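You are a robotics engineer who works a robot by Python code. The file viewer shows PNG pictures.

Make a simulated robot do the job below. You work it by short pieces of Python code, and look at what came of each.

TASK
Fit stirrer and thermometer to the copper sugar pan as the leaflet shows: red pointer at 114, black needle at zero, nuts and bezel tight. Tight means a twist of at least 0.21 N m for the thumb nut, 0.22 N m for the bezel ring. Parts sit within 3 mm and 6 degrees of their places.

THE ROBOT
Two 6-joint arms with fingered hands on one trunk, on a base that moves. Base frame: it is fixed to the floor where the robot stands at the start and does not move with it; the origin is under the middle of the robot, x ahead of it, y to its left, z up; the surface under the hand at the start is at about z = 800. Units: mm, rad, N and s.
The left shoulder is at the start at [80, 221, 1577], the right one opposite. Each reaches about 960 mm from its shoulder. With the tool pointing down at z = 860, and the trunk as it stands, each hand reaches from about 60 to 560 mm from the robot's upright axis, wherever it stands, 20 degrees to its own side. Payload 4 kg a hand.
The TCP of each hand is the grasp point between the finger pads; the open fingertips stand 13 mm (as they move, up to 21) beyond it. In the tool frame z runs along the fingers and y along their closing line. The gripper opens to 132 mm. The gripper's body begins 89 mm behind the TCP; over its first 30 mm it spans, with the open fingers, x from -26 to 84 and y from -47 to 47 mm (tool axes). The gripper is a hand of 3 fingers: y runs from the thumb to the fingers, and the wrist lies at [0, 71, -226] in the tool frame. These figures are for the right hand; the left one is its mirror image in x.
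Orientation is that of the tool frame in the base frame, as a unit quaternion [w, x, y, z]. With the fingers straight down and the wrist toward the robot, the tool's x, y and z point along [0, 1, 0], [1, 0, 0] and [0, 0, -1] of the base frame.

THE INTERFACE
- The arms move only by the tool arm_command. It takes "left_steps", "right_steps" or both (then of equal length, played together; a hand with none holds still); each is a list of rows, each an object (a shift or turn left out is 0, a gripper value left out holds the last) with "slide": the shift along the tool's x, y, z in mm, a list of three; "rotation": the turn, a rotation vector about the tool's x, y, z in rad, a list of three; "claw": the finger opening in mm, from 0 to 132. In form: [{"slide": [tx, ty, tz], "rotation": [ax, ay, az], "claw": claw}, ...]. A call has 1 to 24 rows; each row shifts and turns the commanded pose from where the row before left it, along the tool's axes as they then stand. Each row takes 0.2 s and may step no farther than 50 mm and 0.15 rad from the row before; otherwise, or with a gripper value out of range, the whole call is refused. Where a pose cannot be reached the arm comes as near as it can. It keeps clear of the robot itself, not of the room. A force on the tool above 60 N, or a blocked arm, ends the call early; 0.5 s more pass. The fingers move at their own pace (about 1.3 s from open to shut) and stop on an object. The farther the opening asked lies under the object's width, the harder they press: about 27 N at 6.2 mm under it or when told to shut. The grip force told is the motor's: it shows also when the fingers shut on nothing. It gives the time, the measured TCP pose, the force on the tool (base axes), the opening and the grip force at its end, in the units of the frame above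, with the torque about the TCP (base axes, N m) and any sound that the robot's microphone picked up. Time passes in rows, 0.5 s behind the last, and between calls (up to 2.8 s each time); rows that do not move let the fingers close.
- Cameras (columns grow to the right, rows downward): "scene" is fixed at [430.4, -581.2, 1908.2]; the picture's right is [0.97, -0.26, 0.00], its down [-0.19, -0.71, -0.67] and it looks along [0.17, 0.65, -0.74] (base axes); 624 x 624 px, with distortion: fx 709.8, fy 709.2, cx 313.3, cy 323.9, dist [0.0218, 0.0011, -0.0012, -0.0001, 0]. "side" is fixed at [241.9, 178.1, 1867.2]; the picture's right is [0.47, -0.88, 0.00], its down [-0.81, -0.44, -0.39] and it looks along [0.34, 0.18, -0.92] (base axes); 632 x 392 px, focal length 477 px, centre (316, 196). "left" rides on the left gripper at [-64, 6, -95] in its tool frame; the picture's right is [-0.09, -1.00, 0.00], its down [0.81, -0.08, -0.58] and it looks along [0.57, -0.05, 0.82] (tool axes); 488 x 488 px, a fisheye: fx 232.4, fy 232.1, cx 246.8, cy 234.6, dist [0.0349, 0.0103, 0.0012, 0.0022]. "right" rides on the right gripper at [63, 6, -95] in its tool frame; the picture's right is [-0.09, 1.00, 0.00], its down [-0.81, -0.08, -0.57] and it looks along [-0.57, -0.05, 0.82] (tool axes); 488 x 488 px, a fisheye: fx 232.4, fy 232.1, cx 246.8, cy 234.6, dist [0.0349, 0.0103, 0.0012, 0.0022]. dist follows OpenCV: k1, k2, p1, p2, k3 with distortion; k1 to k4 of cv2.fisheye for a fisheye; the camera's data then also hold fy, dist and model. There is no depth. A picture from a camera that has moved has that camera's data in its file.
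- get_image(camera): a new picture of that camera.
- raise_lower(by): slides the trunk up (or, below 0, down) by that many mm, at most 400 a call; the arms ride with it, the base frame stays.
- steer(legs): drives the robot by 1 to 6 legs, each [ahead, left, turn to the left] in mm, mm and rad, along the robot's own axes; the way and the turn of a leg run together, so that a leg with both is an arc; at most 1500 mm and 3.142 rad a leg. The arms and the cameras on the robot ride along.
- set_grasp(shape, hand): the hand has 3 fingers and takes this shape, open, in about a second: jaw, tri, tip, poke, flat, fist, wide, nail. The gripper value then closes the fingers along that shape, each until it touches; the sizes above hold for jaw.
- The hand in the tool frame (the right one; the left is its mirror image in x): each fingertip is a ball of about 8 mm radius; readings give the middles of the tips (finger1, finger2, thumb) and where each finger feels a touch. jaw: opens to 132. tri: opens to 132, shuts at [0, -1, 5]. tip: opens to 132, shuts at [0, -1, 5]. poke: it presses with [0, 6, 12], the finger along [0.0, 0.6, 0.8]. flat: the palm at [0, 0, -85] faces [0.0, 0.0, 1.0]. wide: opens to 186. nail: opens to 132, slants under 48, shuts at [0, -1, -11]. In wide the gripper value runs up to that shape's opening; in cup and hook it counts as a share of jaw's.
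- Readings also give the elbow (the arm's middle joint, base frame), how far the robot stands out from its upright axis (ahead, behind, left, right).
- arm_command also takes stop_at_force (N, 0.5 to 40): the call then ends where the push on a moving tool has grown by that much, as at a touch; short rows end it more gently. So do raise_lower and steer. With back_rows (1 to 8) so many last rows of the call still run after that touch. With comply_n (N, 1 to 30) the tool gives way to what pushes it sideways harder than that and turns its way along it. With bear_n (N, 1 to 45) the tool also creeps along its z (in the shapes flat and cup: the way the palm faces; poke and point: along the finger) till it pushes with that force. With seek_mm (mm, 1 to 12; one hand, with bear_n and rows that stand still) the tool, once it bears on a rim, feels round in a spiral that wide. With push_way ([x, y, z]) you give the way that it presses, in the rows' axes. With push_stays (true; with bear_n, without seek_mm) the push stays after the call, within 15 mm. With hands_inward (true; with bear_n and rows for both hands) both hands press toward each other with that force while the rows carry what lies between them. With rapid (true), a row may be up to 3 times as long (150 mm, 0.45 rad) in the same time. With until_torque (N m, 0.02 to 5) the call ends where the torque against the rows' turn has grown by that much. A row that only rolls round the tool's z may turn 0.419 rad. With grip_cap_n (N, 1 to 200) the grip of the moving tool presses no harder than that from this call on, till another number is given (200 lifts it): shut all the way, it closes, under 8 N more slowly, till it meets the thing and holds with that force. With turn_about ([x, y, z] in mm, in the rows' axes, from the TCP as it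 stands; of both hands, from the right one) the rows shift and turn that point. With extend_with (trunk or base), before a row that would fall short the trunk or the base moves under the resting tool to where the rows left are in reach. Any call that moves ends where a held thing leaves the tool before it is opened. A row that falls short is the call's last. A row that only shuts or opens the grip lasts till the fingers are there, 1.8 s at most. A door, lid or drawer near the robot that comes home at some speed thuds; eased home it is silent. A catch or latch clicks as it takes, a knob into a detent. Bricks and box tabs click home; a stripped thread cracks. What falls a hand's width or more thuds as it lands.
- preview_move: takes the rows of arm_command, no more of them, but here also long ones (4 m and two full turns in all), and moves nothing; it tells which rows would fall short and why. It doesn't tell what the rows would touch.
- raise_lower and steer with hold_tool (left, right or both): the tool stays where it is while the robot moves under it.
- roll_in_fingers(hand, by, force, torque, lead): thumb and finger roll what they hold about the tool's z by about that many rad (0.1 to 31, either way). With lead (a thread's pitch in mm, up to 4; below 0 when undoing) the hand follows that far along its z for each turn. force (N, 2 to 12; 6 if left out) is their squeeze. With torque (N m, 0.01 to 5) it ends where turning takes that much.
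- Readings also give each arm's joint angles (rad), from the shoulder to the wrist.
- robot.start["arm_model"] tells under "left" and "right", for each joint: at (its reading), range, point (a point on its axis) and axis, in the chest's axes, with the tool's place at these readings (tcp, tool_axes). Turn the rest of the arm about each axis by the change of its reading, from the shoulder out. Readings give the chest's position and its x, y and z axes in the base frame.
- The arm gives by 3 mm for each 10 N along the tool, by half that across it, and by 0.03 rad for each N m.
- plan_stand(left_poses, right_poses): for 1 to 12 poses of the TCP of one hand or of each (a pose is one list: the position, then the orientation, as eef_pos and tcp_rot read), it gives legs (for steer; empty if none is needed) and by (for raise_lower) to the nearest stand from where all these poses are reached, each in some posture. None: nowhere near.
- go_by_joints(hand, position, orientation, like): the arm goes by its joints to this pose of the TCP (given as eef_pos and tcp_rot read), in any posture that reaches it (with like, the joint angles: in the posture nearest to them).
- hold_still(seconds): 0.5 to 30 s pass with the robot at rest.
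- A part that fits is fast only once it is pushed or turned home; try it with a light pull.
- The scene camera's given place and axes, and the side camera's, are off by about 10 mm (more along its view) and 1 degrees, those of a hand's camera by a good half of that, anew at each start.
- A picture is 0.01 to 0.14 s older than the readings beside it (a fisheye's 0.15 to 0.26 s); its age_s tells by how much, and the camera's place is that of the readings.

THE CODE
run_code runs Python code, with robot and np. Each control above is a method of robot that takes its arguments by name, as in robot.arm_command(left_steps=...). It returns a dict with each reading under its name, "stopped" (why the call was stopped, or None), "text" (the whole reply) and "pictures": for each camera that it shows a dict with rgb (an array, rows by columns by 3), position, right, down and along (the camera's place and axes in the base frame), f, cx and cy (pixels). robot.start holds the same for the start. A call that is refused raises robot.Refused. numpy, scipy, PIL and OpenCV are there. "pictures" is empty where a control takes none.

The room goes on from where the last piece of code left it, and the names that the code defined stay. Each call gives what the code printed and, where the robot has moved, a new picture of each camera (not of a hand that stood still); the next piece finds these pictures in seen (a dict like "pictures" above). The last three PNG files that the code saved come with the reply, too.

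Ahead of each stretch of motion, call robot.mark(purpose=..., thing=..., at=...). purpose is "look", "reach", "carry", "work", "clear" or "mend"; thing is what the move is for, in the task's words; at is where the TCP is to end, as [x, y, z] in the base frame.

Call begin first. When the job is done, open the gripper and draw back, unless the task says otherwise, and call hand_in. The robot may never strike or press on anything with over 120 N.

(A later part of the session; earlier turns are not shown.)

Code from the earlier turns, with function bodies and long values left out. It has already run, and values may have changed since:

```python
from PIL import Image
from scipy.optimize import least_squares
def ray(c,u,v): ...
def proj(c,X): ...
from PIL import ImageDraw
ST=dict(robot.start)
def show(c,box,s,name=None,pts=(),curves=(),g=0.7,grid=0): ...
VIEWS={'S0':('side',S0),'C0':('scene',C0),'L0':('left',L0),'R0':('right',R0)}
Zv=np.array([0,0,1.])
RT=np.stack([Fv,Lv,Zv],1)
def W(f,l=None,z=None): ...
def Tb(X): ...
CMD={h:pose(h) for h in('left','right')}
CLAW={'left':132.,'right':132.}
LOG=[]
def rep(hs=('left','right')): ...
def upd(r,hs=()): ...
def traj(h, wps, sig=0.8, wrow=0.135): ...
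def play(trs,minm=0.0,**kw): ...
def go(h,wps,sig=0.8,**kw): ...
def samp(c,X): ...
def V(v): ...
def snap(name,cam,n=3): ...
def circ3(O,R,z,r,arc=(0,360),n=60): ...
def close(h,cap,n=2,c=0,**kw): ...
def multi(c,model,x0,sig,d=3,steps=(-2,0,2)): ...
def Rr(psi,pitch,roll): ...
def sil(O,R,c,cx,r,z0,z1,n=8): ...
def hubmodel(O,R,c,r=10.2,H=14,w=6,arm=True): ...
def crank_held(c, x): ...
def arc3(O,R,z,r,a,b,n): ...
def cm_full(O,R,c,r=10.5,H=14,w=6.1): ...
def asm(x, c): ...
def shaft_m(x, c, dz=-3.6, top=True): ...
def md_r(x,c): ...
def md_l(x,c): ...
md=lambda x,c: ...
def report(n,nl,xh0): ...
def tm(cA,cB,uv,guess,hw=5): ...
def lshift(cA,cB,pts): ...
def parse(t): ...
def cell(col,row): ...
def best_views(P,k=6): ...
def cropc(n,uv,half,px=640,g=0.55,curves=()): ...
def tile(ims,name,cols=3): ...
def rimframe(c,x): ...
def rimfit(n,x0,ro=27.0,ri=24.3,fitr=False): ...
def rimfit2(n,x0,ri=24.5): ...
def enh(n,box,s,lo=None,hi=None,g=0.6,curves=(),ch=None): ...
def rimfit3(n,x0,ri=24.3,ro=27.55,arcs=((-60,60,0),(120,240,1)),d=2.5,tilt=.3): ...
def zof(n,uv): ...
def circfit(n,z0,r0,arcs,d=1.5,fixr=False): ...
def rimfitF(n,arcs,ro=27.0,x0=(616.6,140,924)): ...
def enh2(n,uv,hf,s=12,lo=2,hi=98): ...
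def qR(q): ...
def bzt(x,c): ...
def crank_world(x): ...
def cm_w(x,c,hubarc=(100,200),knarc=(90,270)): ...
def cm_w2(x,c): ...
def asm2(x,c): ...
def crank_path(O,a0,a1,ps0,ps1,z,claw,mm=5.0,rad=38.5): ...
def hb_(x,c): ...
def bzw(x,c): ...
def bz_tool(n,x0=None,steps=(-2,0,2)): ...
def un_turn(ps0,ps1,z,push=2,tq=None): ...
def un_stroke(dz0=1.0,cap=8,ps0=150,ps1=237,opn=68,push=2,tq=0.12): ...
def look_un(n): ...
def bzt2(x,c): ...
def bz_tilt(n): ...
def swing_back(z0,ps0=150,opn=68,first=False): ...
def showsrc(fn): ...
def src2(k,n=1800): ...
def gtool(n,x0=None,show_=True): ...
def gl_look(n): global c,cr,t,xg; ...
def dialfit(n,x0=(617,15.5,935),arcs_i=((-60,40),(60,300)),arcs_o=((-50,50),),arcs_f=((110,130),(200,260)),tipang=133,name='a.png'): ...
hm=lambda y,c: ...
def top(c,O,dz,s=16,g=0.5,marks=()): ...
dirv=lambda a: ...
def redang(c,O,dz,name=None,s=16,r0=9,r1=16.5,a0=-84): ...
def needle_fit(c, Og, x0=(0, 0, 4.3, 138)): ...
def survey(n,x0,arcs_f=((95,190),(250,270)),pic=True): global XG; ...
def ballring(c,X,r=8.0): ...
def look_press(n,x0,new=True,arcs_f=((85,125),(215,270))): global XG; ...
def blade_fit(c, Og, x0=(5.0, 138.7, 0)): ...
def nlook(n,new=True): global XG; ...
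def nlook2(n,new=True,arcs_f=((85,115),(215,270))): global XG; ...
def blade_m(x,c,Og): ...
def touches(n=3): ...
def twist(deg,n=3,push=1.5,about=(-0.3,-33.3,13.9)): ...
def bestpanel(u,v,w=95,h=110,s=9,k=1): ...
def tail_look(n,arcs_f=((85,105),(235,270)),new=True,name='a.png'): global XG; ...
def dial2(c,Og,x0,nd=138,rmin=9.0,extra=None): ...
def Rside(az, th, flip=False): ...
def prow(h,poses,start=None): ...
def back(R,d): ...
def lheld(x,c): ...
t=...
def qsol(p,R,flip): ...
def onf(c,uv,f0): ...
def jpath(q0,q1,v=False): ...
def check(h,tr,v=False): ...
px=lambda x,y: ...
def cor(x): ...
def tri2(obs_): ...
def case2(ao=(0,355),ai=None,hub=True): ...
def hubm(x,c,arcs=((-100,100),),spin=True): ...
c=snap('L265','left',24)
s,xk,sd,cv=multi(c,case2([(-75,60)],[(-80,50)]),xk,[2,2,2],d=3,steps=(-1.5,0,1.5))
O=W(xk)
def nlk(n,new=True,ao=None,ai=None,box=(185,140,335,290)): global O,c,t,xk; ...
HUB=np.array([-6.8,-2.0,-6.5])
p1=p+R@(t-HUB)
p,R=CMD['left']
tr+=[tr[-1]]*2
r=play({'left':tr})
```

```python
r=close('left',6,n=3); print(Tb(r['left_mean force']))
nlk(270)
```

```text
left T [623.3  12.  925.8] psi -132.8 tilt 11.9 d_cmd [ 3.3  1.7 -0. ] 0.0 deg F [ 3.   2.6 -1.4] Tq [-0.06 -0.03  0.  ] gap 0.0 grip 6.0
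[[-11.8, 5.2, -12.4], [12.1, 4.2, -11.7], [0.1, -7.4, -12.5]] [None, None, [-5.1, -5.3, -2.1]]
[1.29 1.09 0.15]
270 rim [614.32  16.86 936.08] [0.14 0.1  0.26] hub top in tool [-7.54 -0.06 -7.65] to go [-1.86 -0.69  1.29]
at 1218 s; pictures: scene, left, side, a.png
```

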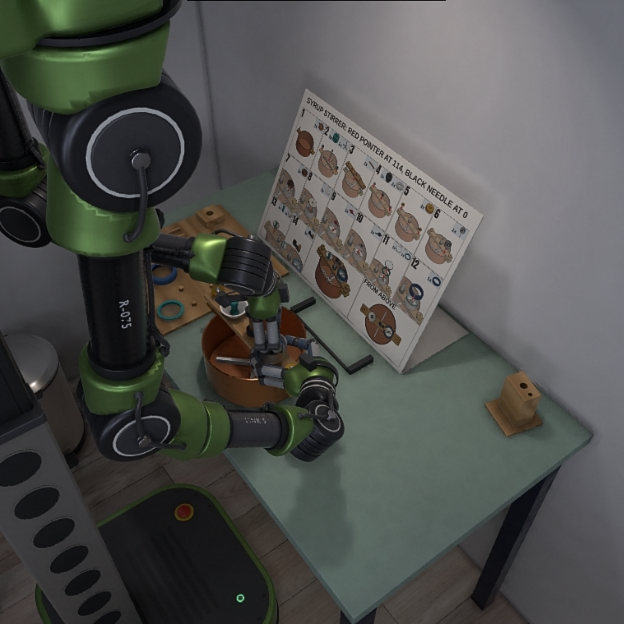

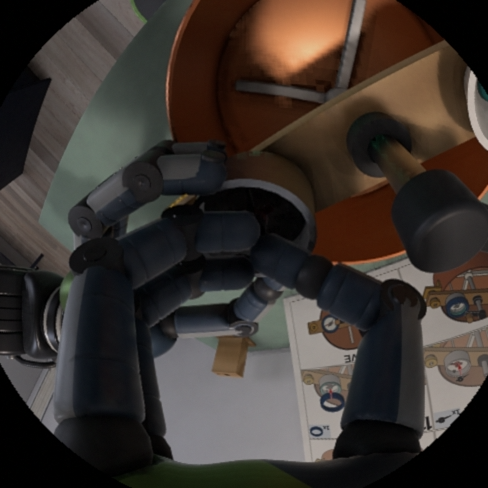

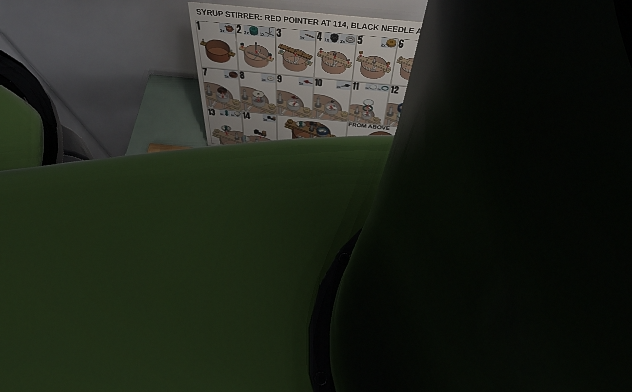

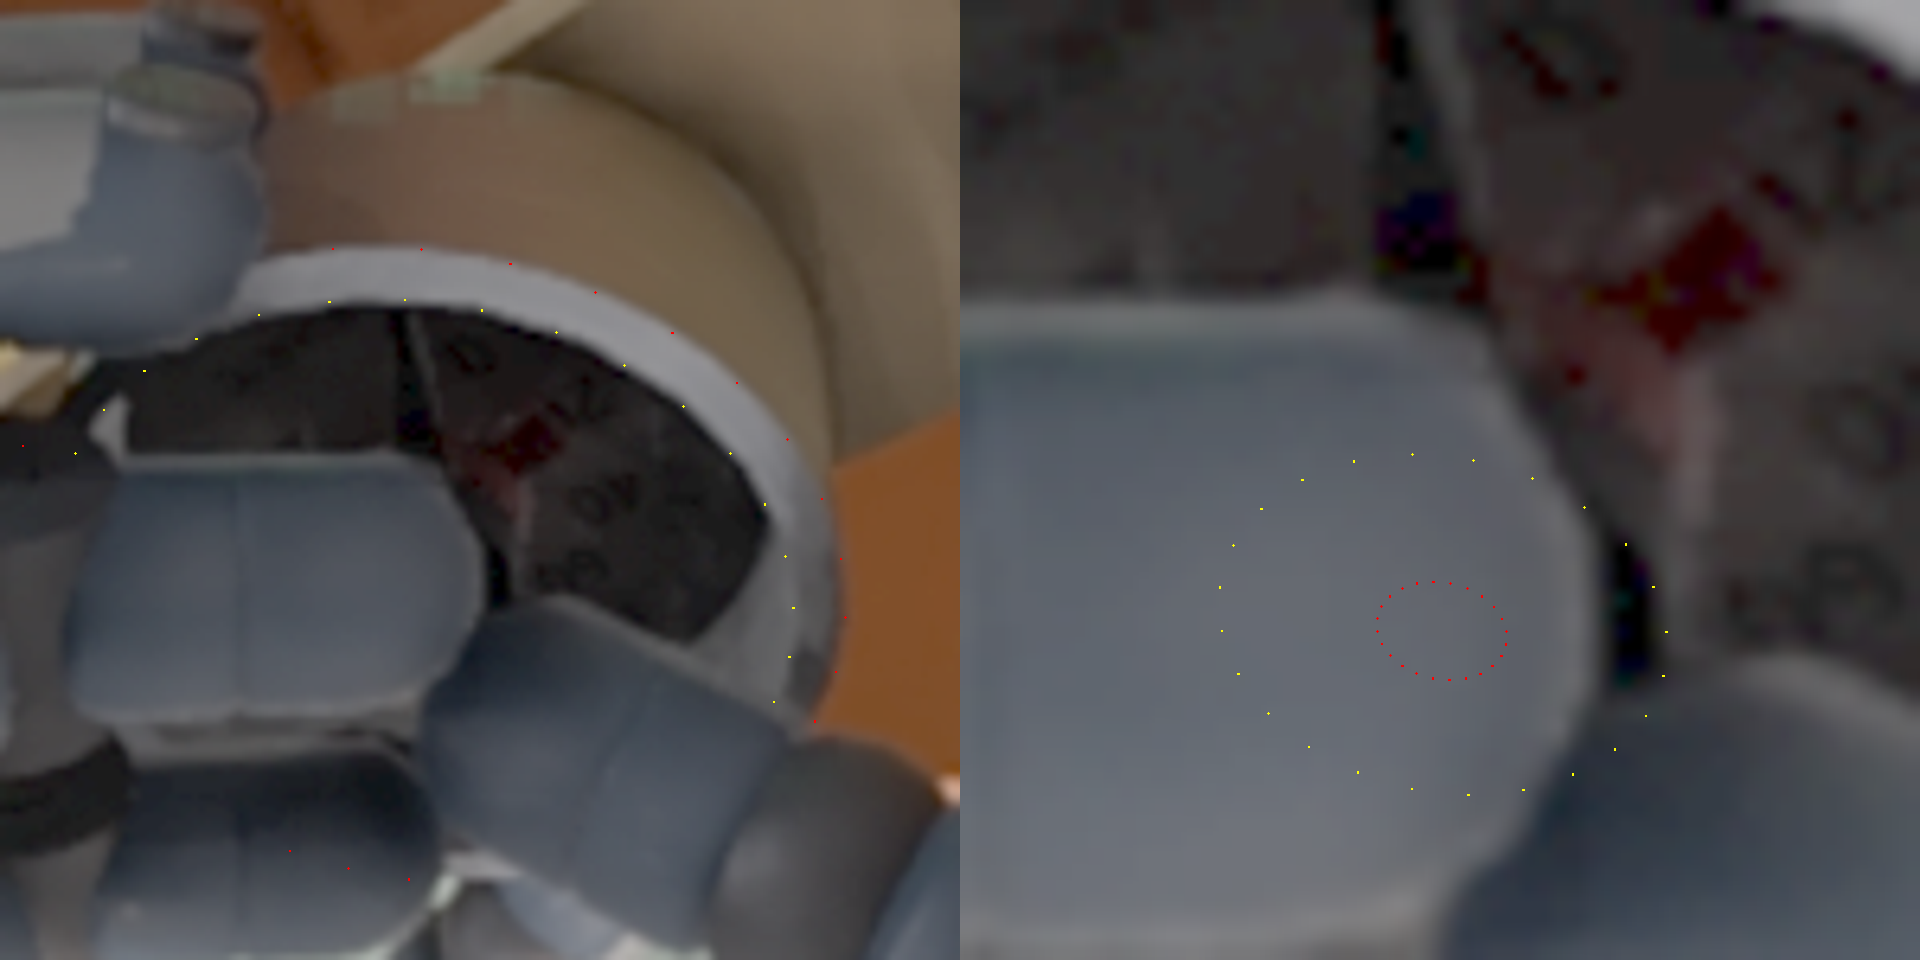

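```python
def case2(ao,ai,ro=27.55,ri=24.3):
    def m(x,c):
        O=W(x[:3]); a0=np.degrees(np.arctan2(*Tb(c['position']-O)[1::-1]))
        return [circ3(O,RT,0,ro,[(a0+a,a0+b) for a,b in ao],n=72),circ3(O,RT,0,ri,[(a0+a,a0+b) for a,b in ai],n=72)]
    return m
TT={'L268':[(-12.5,21.6,-4.7),(0.4,-25.3,-10.8)],'L269':[(0.4,-24.9,-10.3)],'L270':[(-5.1,-5.3,-2.1)]}
for ro,ri in ((27.55,24.3),(28.0,24.5),(28.3,24.8),(28.6,25.0)):
    print(ro,ri)
    for n,tt in TT.items():
        c_=V(n); p,R=c_['tool']; x0=Tb(p+R@np.array([-5.5,-2,-9]))
        s,x,sd,cv=multi(c_,case2([(-92,20)]+([(168,195)] if n!='L270' else []),[(-90,66)],ro,ri),x0,[2,2,2],d=3,steps=(-1.5,0,1.5))
        q=[Tb(p+R@np.array(a))-x for a in tt]
        print('  ',n,'score %.1f'%s,'rim centre in tool',((W(x)-p)@R).round(2),[(round(float(np.hypot(*a[:2])),1),round(float(a[2]),1)) for a in q])
# all underside touches seen so far, relative to the ball centres
for i,l in enumerate(LOG):
    if l.get('left_shape')=='nail' and l['left_finger_gap']<16 and l.get('left_touch') and (i>246 or i<229):
        print(i,l['left_finger_gap'],l['left_fingertips'],l['left_touch'])
```

```text
27.55 24.3
   L268 score 0.6 rim centre in tool [ -5.64  -1.87 -10.43] [(24.9, -3.2), (24.1, -2.1)]
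   L269 score 0.6 rim centre in tool [-6.49 -1.56 -9.93] [(24.3, -2.0)]
   L270 score 0.5 rim centre in tool [ -7.07   0.54 -11.76] [(5.6, -10.0)]
28.0 24.5
   L268 score 0.6 rim centre in tool [-4.86 -1.93 -9.31] [(25.1, -2.3), (24.0, -1.1)]
   L269 score 0.6 rim centre in tool [-5.71 -1.64 -8.75] [(24.1, -0.9)]
   L270 score 0.6 rim centre in tool [-5.56 -0.   -8.93] [(4.5, -7.4)]
28.3 24.8
   L268 score 0.6 rim centre in tool [-4.22 -2.02 -8.43] [(25.3, -1.5), (23.8, -0.4)]
   L269 score 0.6 rim centre in tool [-5.03 -1.8  -7.79] [(23.9, -0.1)]
   L270 score 0.6 rim centre in tool [-5.13  0.08 -8.55] [(4.5, -7.1)]
28.6 25.0
   L268 score 0.6 rim centre in tool [-3.66 -2.09 -7.66] [(25.4, -0.8), (23.8, 0.3)]
   L269 score 0.6 rim centre in tool [-4.52 -1.8  -7.07] [(23.8, 0.6)]
   L270 score 0.6 rim centre in tool [-5.26  0.4  -9.36] [(4.8, -7.9)]
58 9.5 [[-12.0, 12.5, -10.1], [12.3, 12.1, -11.4], [0.2, -14.3, -11.6]] [[-7.7, 7.2, -3.0], [8.1, 6.7, -3.4], [-1.3, -12.5, -3.2]]
59 9.4 [[-12.0, 12.5, -10.1], [12.3, 12.1, -11.4], [0.2, -14.3, -11.6]] [[-7.2, 6.9, -2.9], [7.5, 6.8, -4.0], [-1.2, -12.2, -3.7]]
60 9.0 [[-12.2, 12.0, -10.0], [12.3, 12.1, -11.4], [0.2, -14.3, -11.6]] [[-7.5, 7.3, -2.7], [6.2, 5.9, -3.9], [0.0, -12.0, -2.2]]
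61 8.6 [[-12.2, 12.0, -10.0], [11.6, 11.3, -9.6], [0.2, -14.3, -11.6]] [[-6.5, 7.6, -2.8], [6.4, 7.4, -2.9], [0.1, -12.6, -2.4]]
65 9.0 [[-12.0, 11.4, -9.5], [12.3, 10.2, -10.7], [0.0, -15.1, -11.6]] [[-7.2, 7.3, -3.3], [7.0, 4.4, -2.9], [-2.2, -13.1, -2.1]]
66 8.6 [[-12.0, 11.4, -9.5], [12.3, 10.2, -10.7], [0.0, -15.1, -11.6]] [[-7.3, 7.1, -2.3], [7.4, 5.2, -2.6], [-2.1, -13.6, -1.5]]
67 8.1 [[-12.0, 12.3, -11.3], [12.3, 10.2, -10.7], [0.0, -15.1, -11.6]] [[-6.8, 7.7, -2.3], [7.2, 4.4, -3.0], [-1.4, -13.1, -1.9]]
68 8.1 [[-12.0, 12.3, -11.3], [12.3, 10.2, -10.7], [0.0, -15.1, -11.6]] [[-7.3, 6.9, -2.6], [7.0, 5.2, -2.3], [-2.9, -13.4, -2.1]]
210 1.1 [[-11.4, 10.5, -10.1], [11.9, 6.1, -11.8], [0.3, -9.6, -12.3]] [[-8.8, 5.4, -4.6], None, [-5.2, -5.3, -3.0]]
211 0.3 [[-11.4, 10.5, -10.1], [11.9, 6.1, -11.8], [0.3, -9.6, -12.3]] [[-9.6, 5.2, -4.4], None, [-4.8, -5.6, -2.4]]
212 0.3 [[-11.4, 10.5, -10.1], [11.9, 6.1, -11.8], [0.3, -9.6, -12.3]] [[-9.0, 5.3, -3.2], None, [-5.0, -6.1, -1.0]]
213 0.1 [[-11.8, 9.0, -10.5], [12.1, 5.9, -10.9], [0.3, -9.6, -12.3]] [[-9.8, 3.3, -4.0], None, [-4.3, -7.1, -1.5]]
214 0.1 [[-11.8, 9.0, -10.5], [12.1, 5.9, -10.9], [0.3, -9.6, -12.3]] [[-9.7, 4.4, -4.7], None, [-5.3, -7.2, -2.0]]
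215 0.1 [[-12.6, 9.2, -10.5], [12.1, 5.9, -10.9], [0.3, -9.6, -12.3]] [[-9.3, 4.5, -4.3], None, [-4.7, -5.4, -2.3]]
216 0.1 [[-12.6, 9.2, -10.5], [12.1, 5.9, -10.9], [0.3, -9.6, -12.3]] [[-10.2, 5.5, -4.2], None, [-4.8, -5.5, -2.0]]
217 0.1 [[-12.6, 9.2, -10.5], [12.1, 5.9, -10.9], [0.3, -9.6, -12.3]] [[-9.1, 4.4, -4.0], None, [-5.1, -6.1, -1.6]]
218 7.0 [[-11.9, 13.3, -9.9], [12.6, 11.5, -10.1], [0.3, -13.0, -10.5]] [[-14.4, 23.1, -5.6], None, None]
223 13.3 [[-11.7, 15.1, -11.6], [12.0, 14.5, -11.3], [0.2, -15.9, -12.1]] [None, [10.2, 15.3, -3.3], None]
224 0.0 [[-11.9, 7.5, -11.6], [12.5, 7.1, -11.5], [-0.2, -8.6, -13.4]] [[-8.9, 1.1, -7.0], [12.1, 0.5, -4.6], [-5.3, -6.3, -2.5]]
225 0.2 [[-12.4, 5.3, -10.6], [11.8, 3.9, -11.7], [-1.1, -6.2, -13.3]] [None, [8.0, 7.8, -7.9], None]
247 1.5 [[-12.8, 10.0, -10.0], [12.1, 6.3, -11.4], [-0.2, -9.2, -11.8]] [[-9.2, 10.2, -4.6], None, [-5.5, -6.2, -2.6]]
248 1.7 [[-12.8, 10.0, -10.0], [12.1, 6.3, -11.4], [0.2, -9.0, -12.8]] [[-9.9, 9.5, -4.0], None, [-5.1, -7.2, -3.2]]
249 1.7 [[-12.8, 10.0, -10.0], [12.1, 6.3, -11.4], [0.2, -9.0, -12.8]] [[-7.3, 7.5, -4.2], [16.0, 8.8, -3.8], [-6.1, -7.0, -3.3]]
250 1.7 [[-12.8, 10.0, -10.0], [12.1, 6.3, -11.4], [0.2, -9.0, -12.8]] [[-8.0, 3.7, -4.5], None, [-5.3, -7.3, -2.5]]
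251 1.7 [[-12.8, 10.0, -10.0], [12.1, 6.3, -11.4], [0.2, -9.0, -12.8]] [[-8.2, 4.1, -4.1], None, [-4.4, -6.8, -3.1]]
252 1.5 [[-12.8, 10.0, -10.0], [12.1, 6.3, -11.4], [0.2, -9.0, -12.8]] [[-8.6, 5.2, -5.1], None, [-5.0, -4.9, -4.3]]
253 6.9 [[-11.7, 10.9, -11.4], [12.0, 8.2, -12.4], [0.4, -11.6, -13.0]] [[-12.3, 24.6, -6.0], [15.5, 6.5, -5.0], [0.7, -23.2, -12.7]]
526 8.7 [[-11.8, 12.8, -11.3], [11.7, 13.0, -11.3], [0.5, -13.0, -12.2]] [[-12.5, 21.6, -4.7], None, [0.4, -25.3, -10.8]]
527 9.0 [[-11.8, 12.7, -11.7], [11.7, 13.0, -11.3], [-0.3, -14.0, -12.4]] [None, None, [0.4, -24.9, -10.3]]
528 0.0 [[-11.8, 5.2, -12.4], [12.1, 4.2, -11.7], [0.1, -7.4, -12.5]] [None, None, [-5.1, -5.3, -2.1]]
at 1218 s; pictures: none, as the robot has not moved
```

```python
RO,RI=28.4,24.87
def spin_px(c_,uv,rad=5):
    f=c_['f32']; u0,v0=[int(round(a)) for a in uv]; a=f[v0-rad:v0+rad+1,u0-rad:u0+rad+1]; w=a[...,0]+a[...,1]-a[...,2]*1.0; w=np.clip(w-(w.min()+0.35*(w.max()-w.min())),0,None); yy,xx=np.mgrid[-rad:rad+1,-rad:rad+1]
    return np.array([u0+(w*xx).sum()/w.sum(),v0+(w*yy).sum()/w.sum()])
for n in ('L262','L264','L265','L266','L267','L268','L269'):
    c_=V(n); p,R=c_['tool']; far=n in('L262','L264')
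    s,x,sd,cv=multi(c_,case2([(-175,20),(70,180)] if far else [(-92,20),(168,195)],[(-90,66)],RO,RI),[618.5,16,931],[2,2,2],d=3,steps=(-1.5,0,1.5))
    uv=spin_px(c_,proj(c_,W(x-[0,0,3.9])[None])[0]); s_=least_squares(lambda z:proj(c_,W(x-[0,0,z[0]])[None])[0]-uv,[3.9])
    print(n,x.round(2),'tool',((W(x)-p)@R).round(2),'spindle tip under rim %.2f'%s_.x[0],s_.fun.round(2))
def reach(pit,rol,gap,hub=(-6.0,-1.0),dy=0):
    R=Rr(228,pit,rol); up=Zv@R; tt=np.radians(np.arange(0,360,1.)); ring=np.concatenate([np.stack([r_*np.cos(tt),r_*np.sin(tt),0*tt],1) for r_ in (24.7,26.5,28.2)])@R
    yb=10+(gap-1.5)*0.41; yt=-9.4-(gap-1.5)*0.52; H=np.array([hub[0],hub[1]+dy,-3.0]); out=[]
    for k,(b,sl,sg) in enumerate((((-12,yb,-11.0),13,1),((12,yb-(3 if gap<3 else 0),-11.2),13,1),((0,yt,-12.5),37,-1))):
        d=np.array([0,sg*np.cos(np.radians(sl)),-np.sin(np.radians(sl))]); b=np.array(b)
        nl=np.array([[b[0]+a,yb_,-3.0] for a in (-5,5) for yb_ in (b[1]-5.3,b[1]-2,b[1]+1)]) if k<2 else None
        for dep in np.arange(-3,14,0.05):
            X=ring+H+up*dep; v=X-b; s_=np.clip(v@d,0,25)
            if np.linalg.norm(v-s_[:,None]*d,axis=1).min()<8: break
            if nl is not None:
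                q=nl-H-up*dep; h=q@up; rr=np.linalg.norm(q-h[:,None]*up,axis=1)
                if ((h<0)&(rr>24.7)).any(): break
        out.append(dep)
    dep=min(out); fn=np.array([-7,hub[1]+dy+6,-3.0]); tn=np.array([-5,hub[1]+dy-6,-2.6])
    return np.round(out,1),round(dep-(fn-H)@up,1),round(dep-(tn-H)@up,1)
print('now',reach(-8.5,8.5,8.7,(-4.8,-2.0)))
for pit in (-8.5,-11,-13,-15):
    for rol in (8.5,11,13):
        print(pit,rol,'open4.5',reach(pit,rol,4.5),'shut',reach(pit,rol,1.5))
```

```text
L262 [622.05  16.92 930.47] tool [-10.58 -12.87  39.87] spindle tip under rim 4.89 [0.1  0.01]
L264 [621.57  16.35 930.91] tool [-10.49 -12.07  39.55] spindle tip under rim 4.66 [0. 0.]
L265 [620.7   15.64 930.48] tool [-6.72 -2.92  5.57] spindle tip under rim 4.56 [0.18 0.04]
L266 [619.78  16.19 930.48] tool [-6.01 -2.72 -2.26] spindle tip under rim 4.54 [-0.11 -0.02]
L267 [620.33  16.17 930.27] tool [-4.54 -2.41 -6.41] spindle tip under rim 4.64 [-0.35 -0.07]
L268 [617.89  16.15 931.59] tool [-4.03 -2.05 -8.15] spindle tip under rim 4.58 [-0.13 -0.02]
L269 [617.42  16.33 932.26] tool [-4.88 -1.76 -7.58] spindle tip under rim 4.61 [-0.47 -0.09]
now (array([4. , 5.1, 5.7]), np.float64(3.4), np.float64(5.3))
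-8.5 8.5 open4.5 (array([5. , 5.3, 6.6]), np.float64(4.3), np.float64(6.1)) shut (array([5.3, 7.4, 7.7]), np.float64(4.6), np.float64(6.4))
-8.5 11 open4.5 (array([4.5, 6.3, 6.8]), np.float64(3.9), np.float64(5.6)) shut (array([4.8, 8.4, 7.9]), np.float64(4.2), np.float64(5.9))
-8.5 13 open4.5 (array([4.2, 7.1, 7. ]), np.float64(3.5), np.float64(5.2)) shut (array([4.5, 9.2, 8. ]), np.float64(3.8), np.float64(5.5))
-11 8.5 open4.5 (array([6.1, 5.9, 5.4]), np.float64(4.5), np.float64(6.8)) shut (array([6.4, 8.1, 6.5]), np.float64(5.4), np.float64(7.8))
-11 11 open4.5 (array([5.6, 6.9, 5.6]), np.float64(4.7), np.float64(7.0)) shut (array([5.9, 9.3, 6.7]), np.float64(5.0), np.float64(7.3))
-11 13 open4.5 (array([5.3, 7.6, 5.8]), np.float64(4.4), np.float64(6.6)) shut (array([ 5.5, 10.1,  6.8]), np.float64(4.6), np.float64(6.8))
-13 8.5 open4.5 (array([7. , 6.3, 4.5]), np.float64(3.4), np.float64(6.1)) shut (array([7.3, 8.8, 5.5]), np.float64(4.4), np.float64(7.1))
-13 11 open4.5 (array([6.5, 7.3, 4.7]), np.float64(3.5), np.float64(6.2)) shut (array([ 6.8, 10. ,  5.7]), np.float64(4.6), np.float64(7.3))
-13 13 open4.5 (array([6.1, 8.1, 4.8]), np.float64(3.7), np.float64(6.3)) shut (array([ 6.4, 10.9,  5.8]), np.float64(4.7), np.float64(7.3))
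-15 8.5 open4.5 (array([7.9, 6.8, 3.6]), np.float64(2.2), np.float64(5.4)) shut (array([8.2, 9.4, 4.6]), np.float64(3.2), np.float64(6.4))
-15 11 open4.5 (array([7.4, 7.7, 3.8]), np.float64(2.4), np.float64(5.5)) shut (array([ 7.7, 10.7,  4.8]), np.float64(3.4), np.float64(6.5))
-15 13 open4.5 (array([7. , 8.5, 3.9]), np.float64(2.6), np.float64(5.6)) shut (array([ 7.3, 11.7,  4.9]), np.float64(3.6), np.float64(6.6))
at 1218 s; pictures: none, as the robot has not moved
```

```python
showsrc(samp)
lst=[]
for n,(cam,c_) in VIEWS.items():
    if cam in('left','right') and 'tips' in c_:
        tp=c_['tips']; g=tp[:2,1].mean()-tp[2,1]-17
        if g<20 and tp[:,2].mean()>-3: lst.append((n,cam,round(g,1),tp.round(0).tolist()))
for l in lst[::6]: print(l)
print(len(lst),sorted({(l.get(h+'_shape'),h) for l in LOG for h in('left','right') if l.get(h+'_shape') and l[h+'_finger_gap']<20}))
def sidev(n,xp,s=6,name=None):
    c_=V(n); p,R=c_['tool']; yy,zz=np.meshgrid(np.arange(-55,55,1/s),np.arange(-50,20,1/s)); X=p+np.stack([0*yy+xp,yy,zz],-1)@R.T
    a=samp(c_,X); im=Image.fromarray(np.clip((a/max(np.percentile(a,90),1))**0.6*220,0,255).astype(np.uint8)); d=ImageDraw.Draw(im)
    for y in range(-50,55,10): d.line([(y+55)*s,0,(y+55)*s,8],fill='yellow'); d.text(((y+55)*s+2,8),str(y),fill='yellow')
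    for z in range(-40,20,10): d.line([0,(z+50)*s,8,(z+50)*s],fill='yellow'); d.text((10,(z+50)*s-5),str(z),fill='yellow')
    for tp in c_['tips']:
        if abs(tp[0]-xp)<4: d.ellipse([(tp[1]+55-8)*s,(tp[2]+50-8)*s,(tp[1]+55+8)*s,(tp[2]+50+8)*s],outline='red')
    d.text((300,30),'%s x=%d'%(n,xp),fill='red'); return im
tile([sidev('R_219',0),sidev('R_219',12),sidev('R_248',0),sidev('R_248',12),sidev('L266',0),sidev('L266',-12)],'a.png',2)
```

```text
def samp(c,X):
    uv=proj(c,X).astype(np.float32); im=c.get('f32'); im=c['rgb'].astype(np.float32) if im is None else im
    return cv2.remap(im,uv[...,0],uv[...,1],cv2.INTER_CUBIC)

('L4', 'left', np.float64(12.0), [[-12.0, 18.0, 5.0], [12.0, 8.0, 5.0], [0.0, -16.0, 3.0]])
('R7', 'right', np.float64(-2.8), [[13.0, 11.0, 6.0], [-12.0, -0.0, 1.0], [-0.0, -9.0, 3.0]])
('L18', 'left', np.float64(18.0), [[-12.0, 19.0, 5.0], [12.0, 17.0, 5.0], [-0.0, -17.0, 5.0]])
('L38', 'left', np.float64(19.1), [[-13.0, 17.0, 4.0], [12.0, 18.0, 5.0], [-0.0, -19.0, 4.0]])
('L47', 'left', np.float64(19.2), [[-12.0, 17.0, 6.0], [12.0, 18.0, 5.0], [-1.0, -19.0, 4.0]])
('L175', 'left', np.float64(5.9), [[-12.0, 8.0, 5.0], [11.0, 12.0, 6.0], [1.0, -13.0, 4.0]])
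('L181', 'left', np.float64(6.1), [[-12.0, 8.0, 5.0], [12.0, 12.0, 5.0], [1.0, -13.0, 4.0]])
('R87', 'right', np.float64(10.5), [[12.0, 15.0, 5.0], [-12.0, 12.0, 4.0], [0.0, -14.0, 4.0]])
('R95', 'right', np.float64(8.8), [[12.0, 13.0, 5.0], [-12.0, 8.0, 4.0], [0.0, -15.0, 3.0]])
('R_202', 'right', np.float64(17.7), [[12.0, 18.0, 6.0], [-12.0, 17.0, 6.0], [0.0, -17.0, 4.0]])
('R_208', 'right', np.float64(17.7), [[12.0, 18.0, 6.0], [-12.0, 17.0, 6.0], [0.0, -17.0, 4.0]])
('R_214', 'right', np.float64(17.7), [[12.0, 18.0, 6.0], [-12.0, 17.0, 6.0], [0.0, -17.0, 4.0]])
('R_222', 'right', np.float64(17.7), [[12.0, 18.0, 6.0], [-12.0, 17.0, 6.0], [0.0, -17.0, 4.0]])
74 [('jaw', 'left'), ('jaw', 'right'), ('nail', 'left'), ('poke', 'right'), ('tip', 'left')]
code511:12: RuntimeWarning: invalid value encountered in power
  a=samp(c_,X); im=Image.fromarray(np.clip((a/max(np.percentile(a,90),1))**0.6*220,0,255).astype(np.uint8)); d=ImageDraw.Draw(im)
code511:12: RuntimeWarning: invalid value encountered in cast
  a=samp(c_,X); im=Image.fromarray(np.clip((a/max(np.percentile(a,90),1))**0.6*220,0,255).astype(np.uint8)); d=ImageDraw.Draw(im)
at 1218 s; pictures: a.png
```

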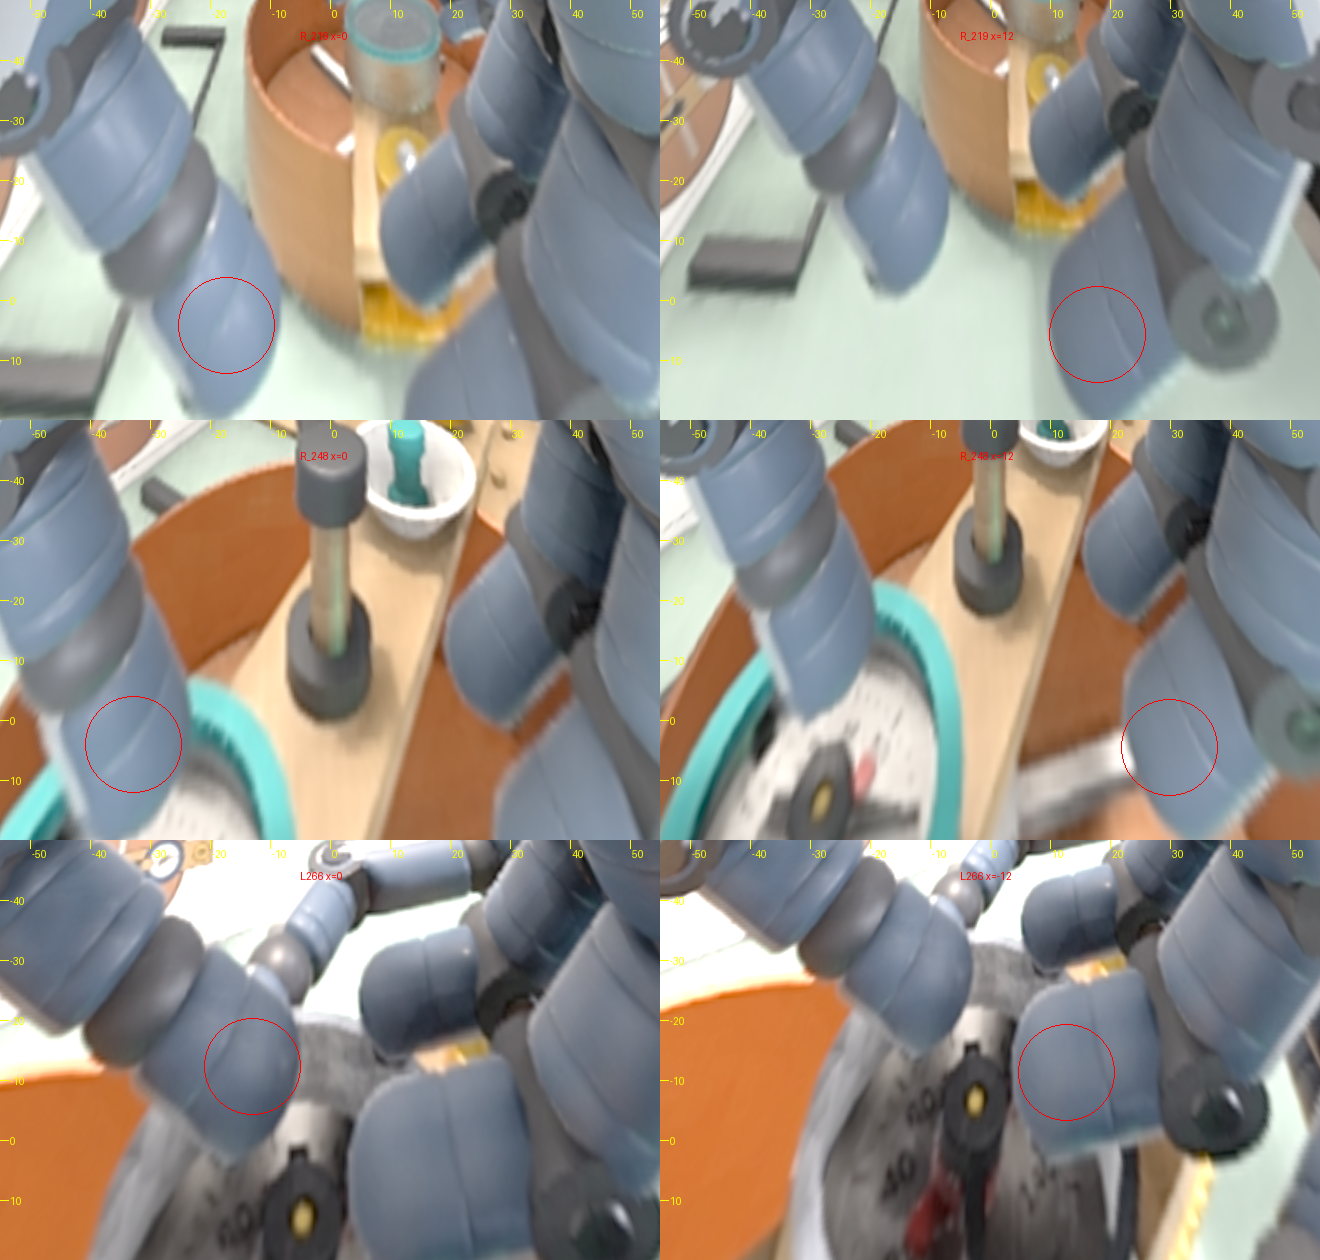

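```python
HD=4.6; HUB=np.array([-6.8,-1.7,-5.0])
def nlk(n,new=True,ao=[(-92,20),(168,195)],ai=[(-90,66)],box=(185,140,335,290),N=24):
    global c,xk,t,O
    c=snap('L%d'%n,'left',N) if new else V('L%d'%n)
    p,R=c['tool']
    s,xk,sd,cv=multi(c,case2(ao,ai,RO,RI),xk,[2,2,2],d=3,steps=(-1.5,0,1.5))
    O=W(xk); t=(O-Zv*HD-p)@R; print(n,'rim',xk.round(2),sd.round(2),'hub top in tool',t.round(2),'to go',Tb(R@(t-HUB)).round(2))
    u,v=proj(c,(O-Zv*6)[None])[0]
    tile([show(c,box,6.4,g=0.5,curves=[a[::2] for a in cv[0]]),show(c,(u-30,v-36,u+30,v+24),16,g=0.4,curves=[proj(c,circ3(O,RT,-HD,r_,n=24)[0]) for r_ in (1.75,6.05)])],'a.png',2); return t
r=upd(robot.arm_command(left_steps=[{'claw':4.5},{},{}])); CLAW['left']=4.5; rep(('left',)); print(ST['left_fingertips'],r.get('left_touch'),Tb(r['left_mean force']))
xk=np.array([617,16.3,932.3]); nlk(271)
```

```text
left T [621.6  11.4 924.8] psi -132.8 tilt 11.9 d_cmd [ 1.7  1.1 -1. ] 0.1 deg F [ 0.  -0.8  0.7] Tq [-0.01  0.    0.  ] gap 4.8 grip 0.1
[[-12.0, 9.9, -10.7], [12.1, 9.4, -11.1], [-0.1, -12.0, -12.5]] [[-8.7, 4.2, -2.7], None, None] [ 0.73  0.81 -0.48]
271 rim [616.74  15.53 932.34] [0.17 0.11 0.3 ] hub top in tool [-5.52 -1.37 -3.  ] to go [ 0.75 -1.49 -1.73]
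at 1220 s; pictures: scene, left, side, a.png
```

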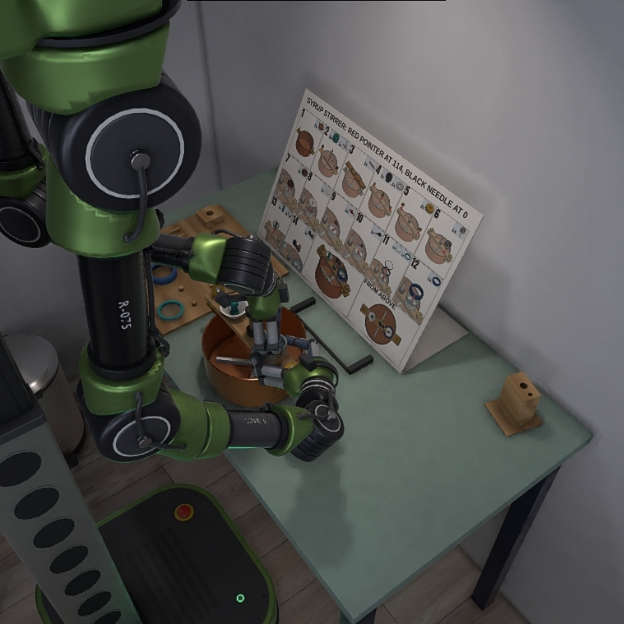

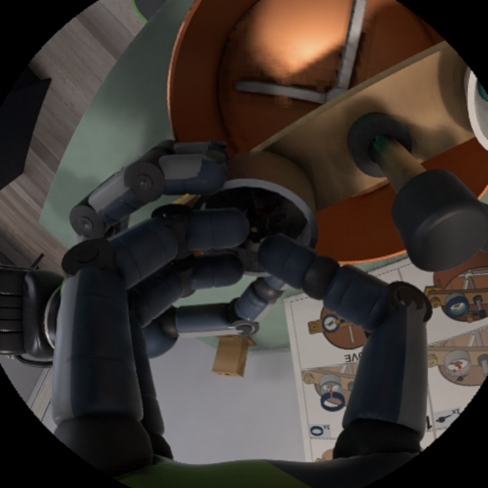

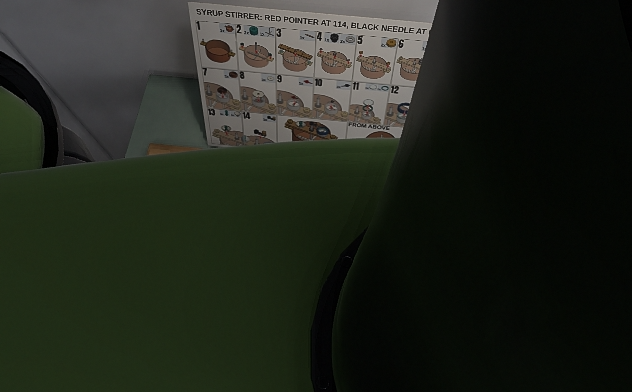

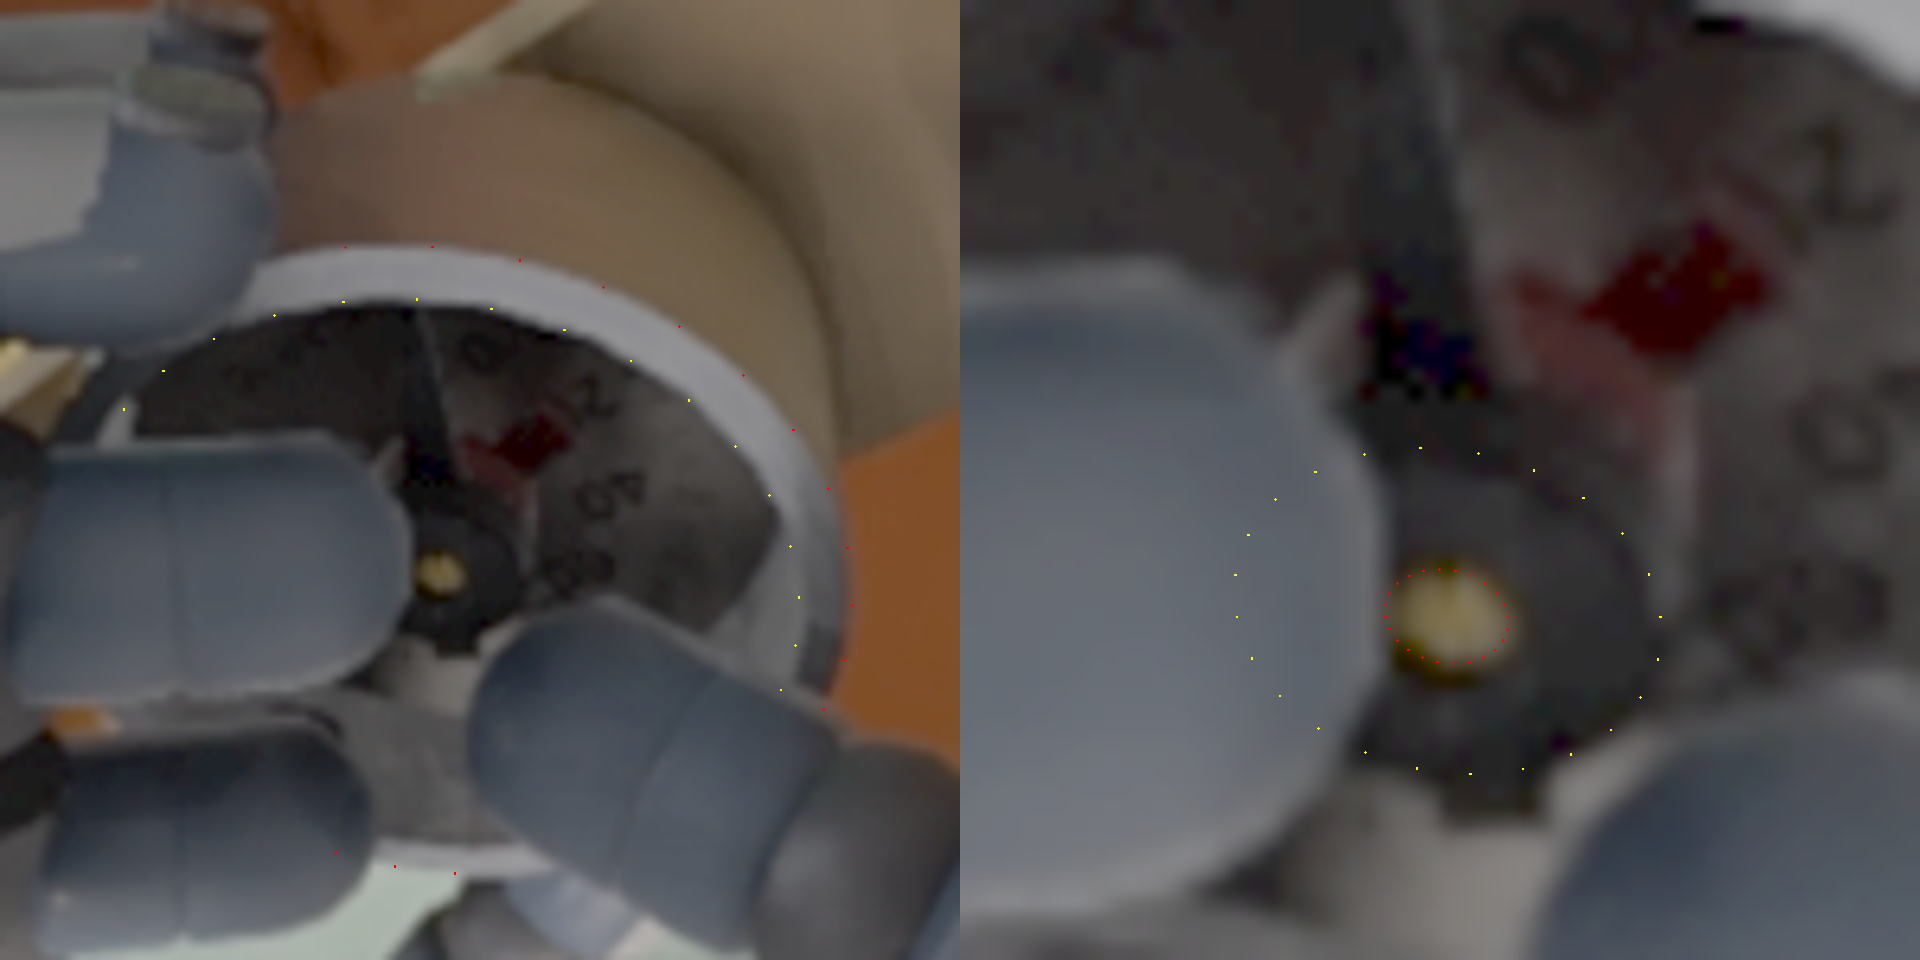

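```python
p,R=CMD['left']; HUB=np.array([-6.7,-3.1,-4.9])
RL2=Rr(228,-9.5,8.5); ph=p+R@t
p1=ph-RL2@HUB; d=p1-p; print(Tb(d))
side=p+d*np.array([1,1,0])+Zv*0.0
tr=traj('left',[(side,RL2,0.7,4.5)],0.3,0.02); tr+=[tr[-1]]*2
r=play({'left':tr}); print(ST['left_fingertips'],r.get('left_touch'),Tb(r['left_mean force']))
nlk(272)
```

```text
[-0.31 -2.47 -1.36]
left T [620.9   8.6 927.2] psi -132.9 tilt 12.9 d_cmd [1.3 0.8 1.4] 0.3 deg F [ 0.7 -0.2 -0.6] Tq [-0.02 -0.02 -0.01] gap 5.2 grip 0.0
[[-12.0, 10.9, -11.6], [12.1, 9.4, -11.1], [-0.1, -12.0, -12.5]] None [-0.12 -0.02  0.37]
272 rim [617.14  15.74 931.42] [0.15 0.09 0.26] hub top in tool [-6.87 -3.89 -2.72] to go [ 0.4   0.21 -2.28]
at 1221 s; pictures: scene, side, a.png
```

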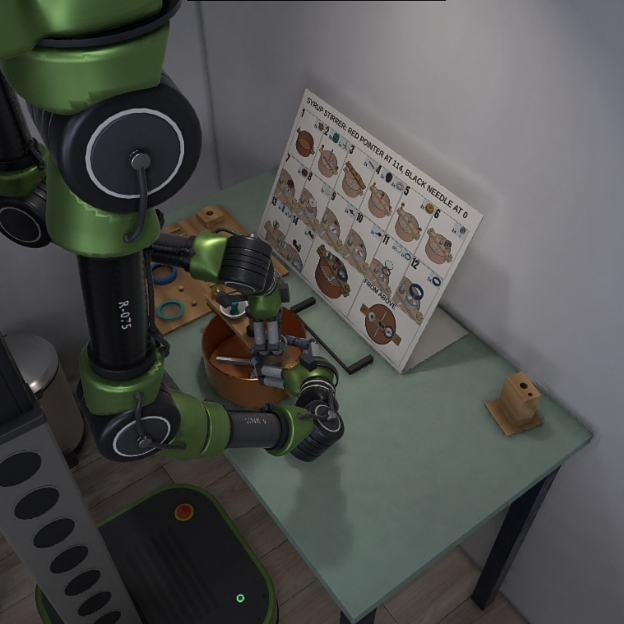

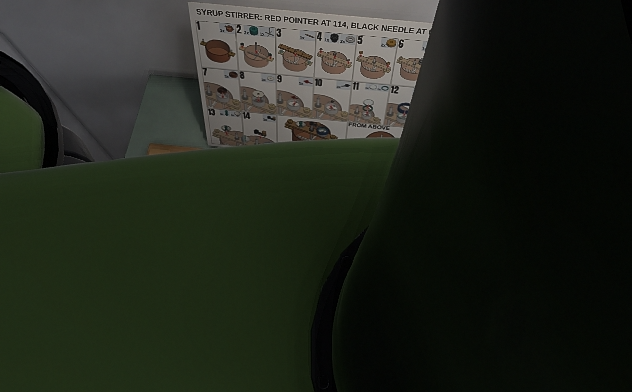

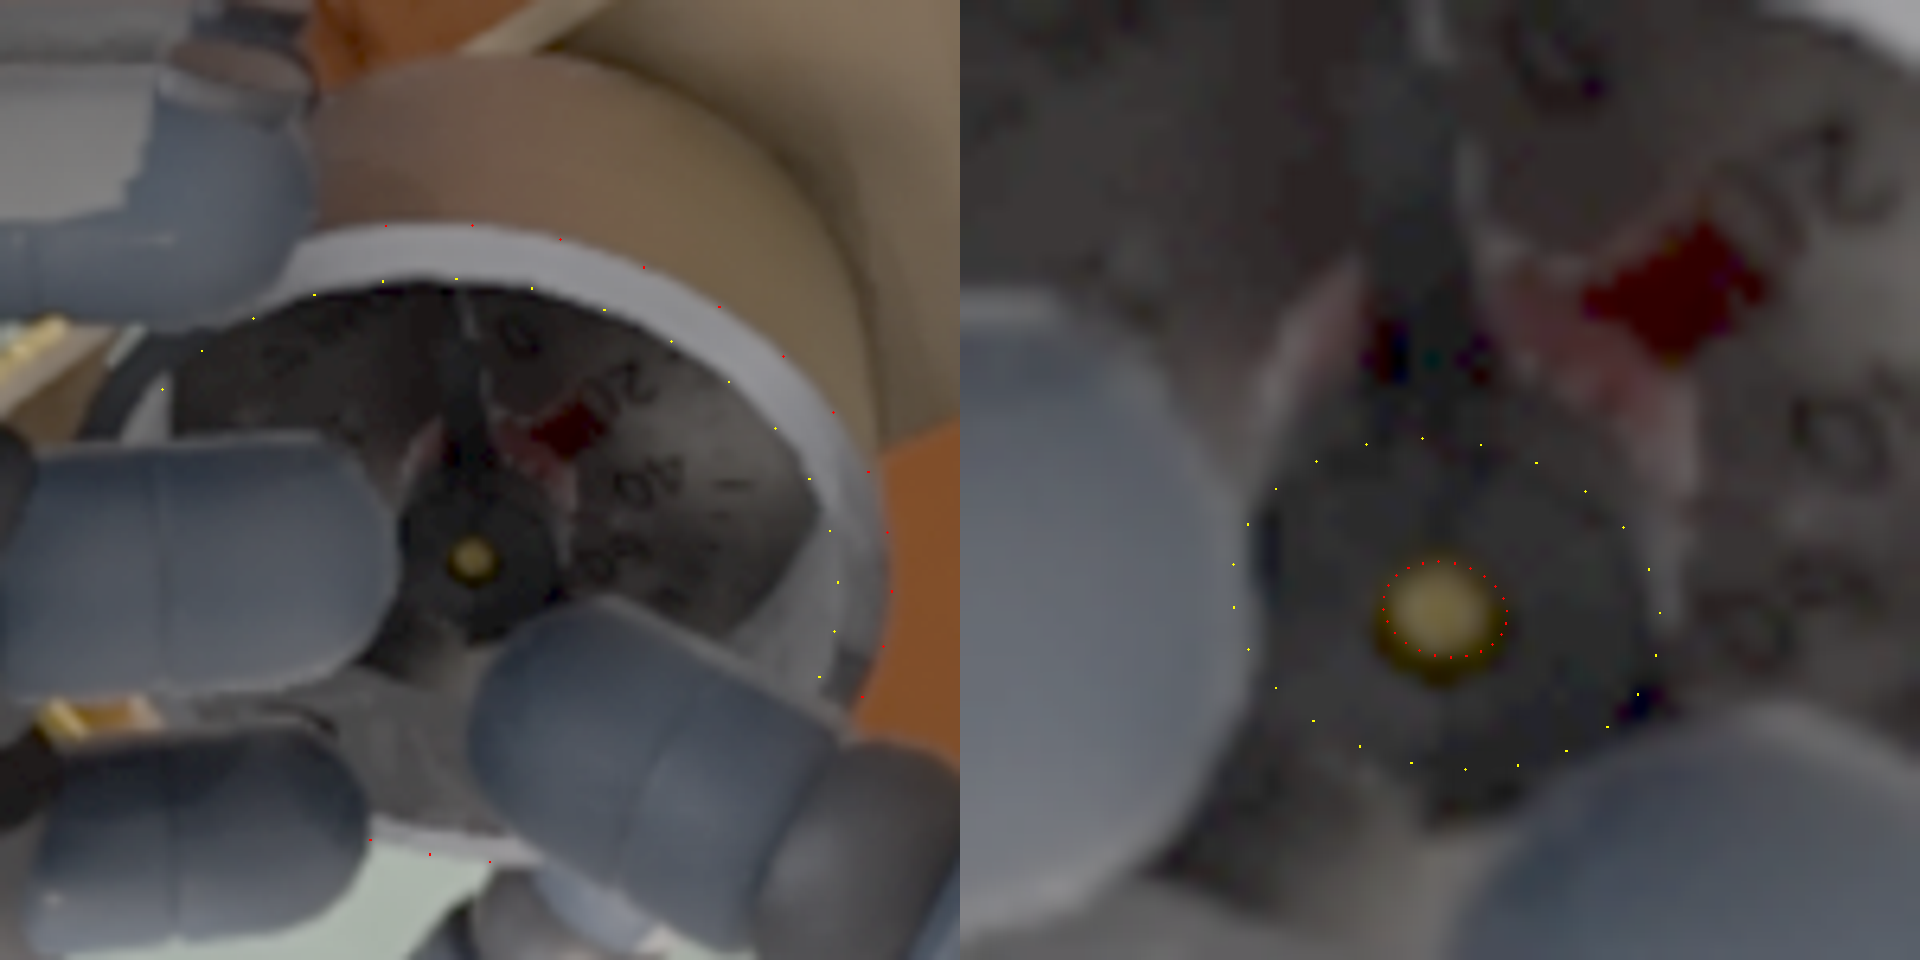

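```python
p,R=CMD['left']; HUB=np.array([-6.6,-2.6,-5.3])
d=R@(t-HUB); print(Tb(d))
tr=traj('left',[(p+d*np.array([1,1,0.3]),R,0.6,4.5),(p+d,R,0.6,4.5)],0.3); tr+=[tr[-1]]*2
r=play({'left':tr},stop_at_force=5); print(ST['left_fingertips'],r.get('left_touch'),r.get('left_mean force') and Tb(r['left_mean force']))
nlk(273)
```

```text
[ 0.66  0.55 -2.77]
left T [622.6   9.2 924.4] psi -132.9 tilt 12.9 d_cmd [2.3 0.8 1.4] 0.4 deg F [-0.3  0.8  3.4] Tq [ 0.03 -0.    0.02] gap 4.3 grip 0.0
[[-11.2, 9.2, -10.9], [12.1, 9.4, -11.1], [-0.4, -11.3, -11.5]] [None, [15.4, 9.4, -3.4], [-1.6, -14.9, -7.9]] [0.35 0.38 2.61]
273 rim [617.65  15.41 930.36] [0.14 0.09 0.23] hub top in tool [-6.16 -2.87 -4.2 ] to go [ 0.5  -0.33 -1.05]
at 1223 s; pictures: scene, side, a.png
```

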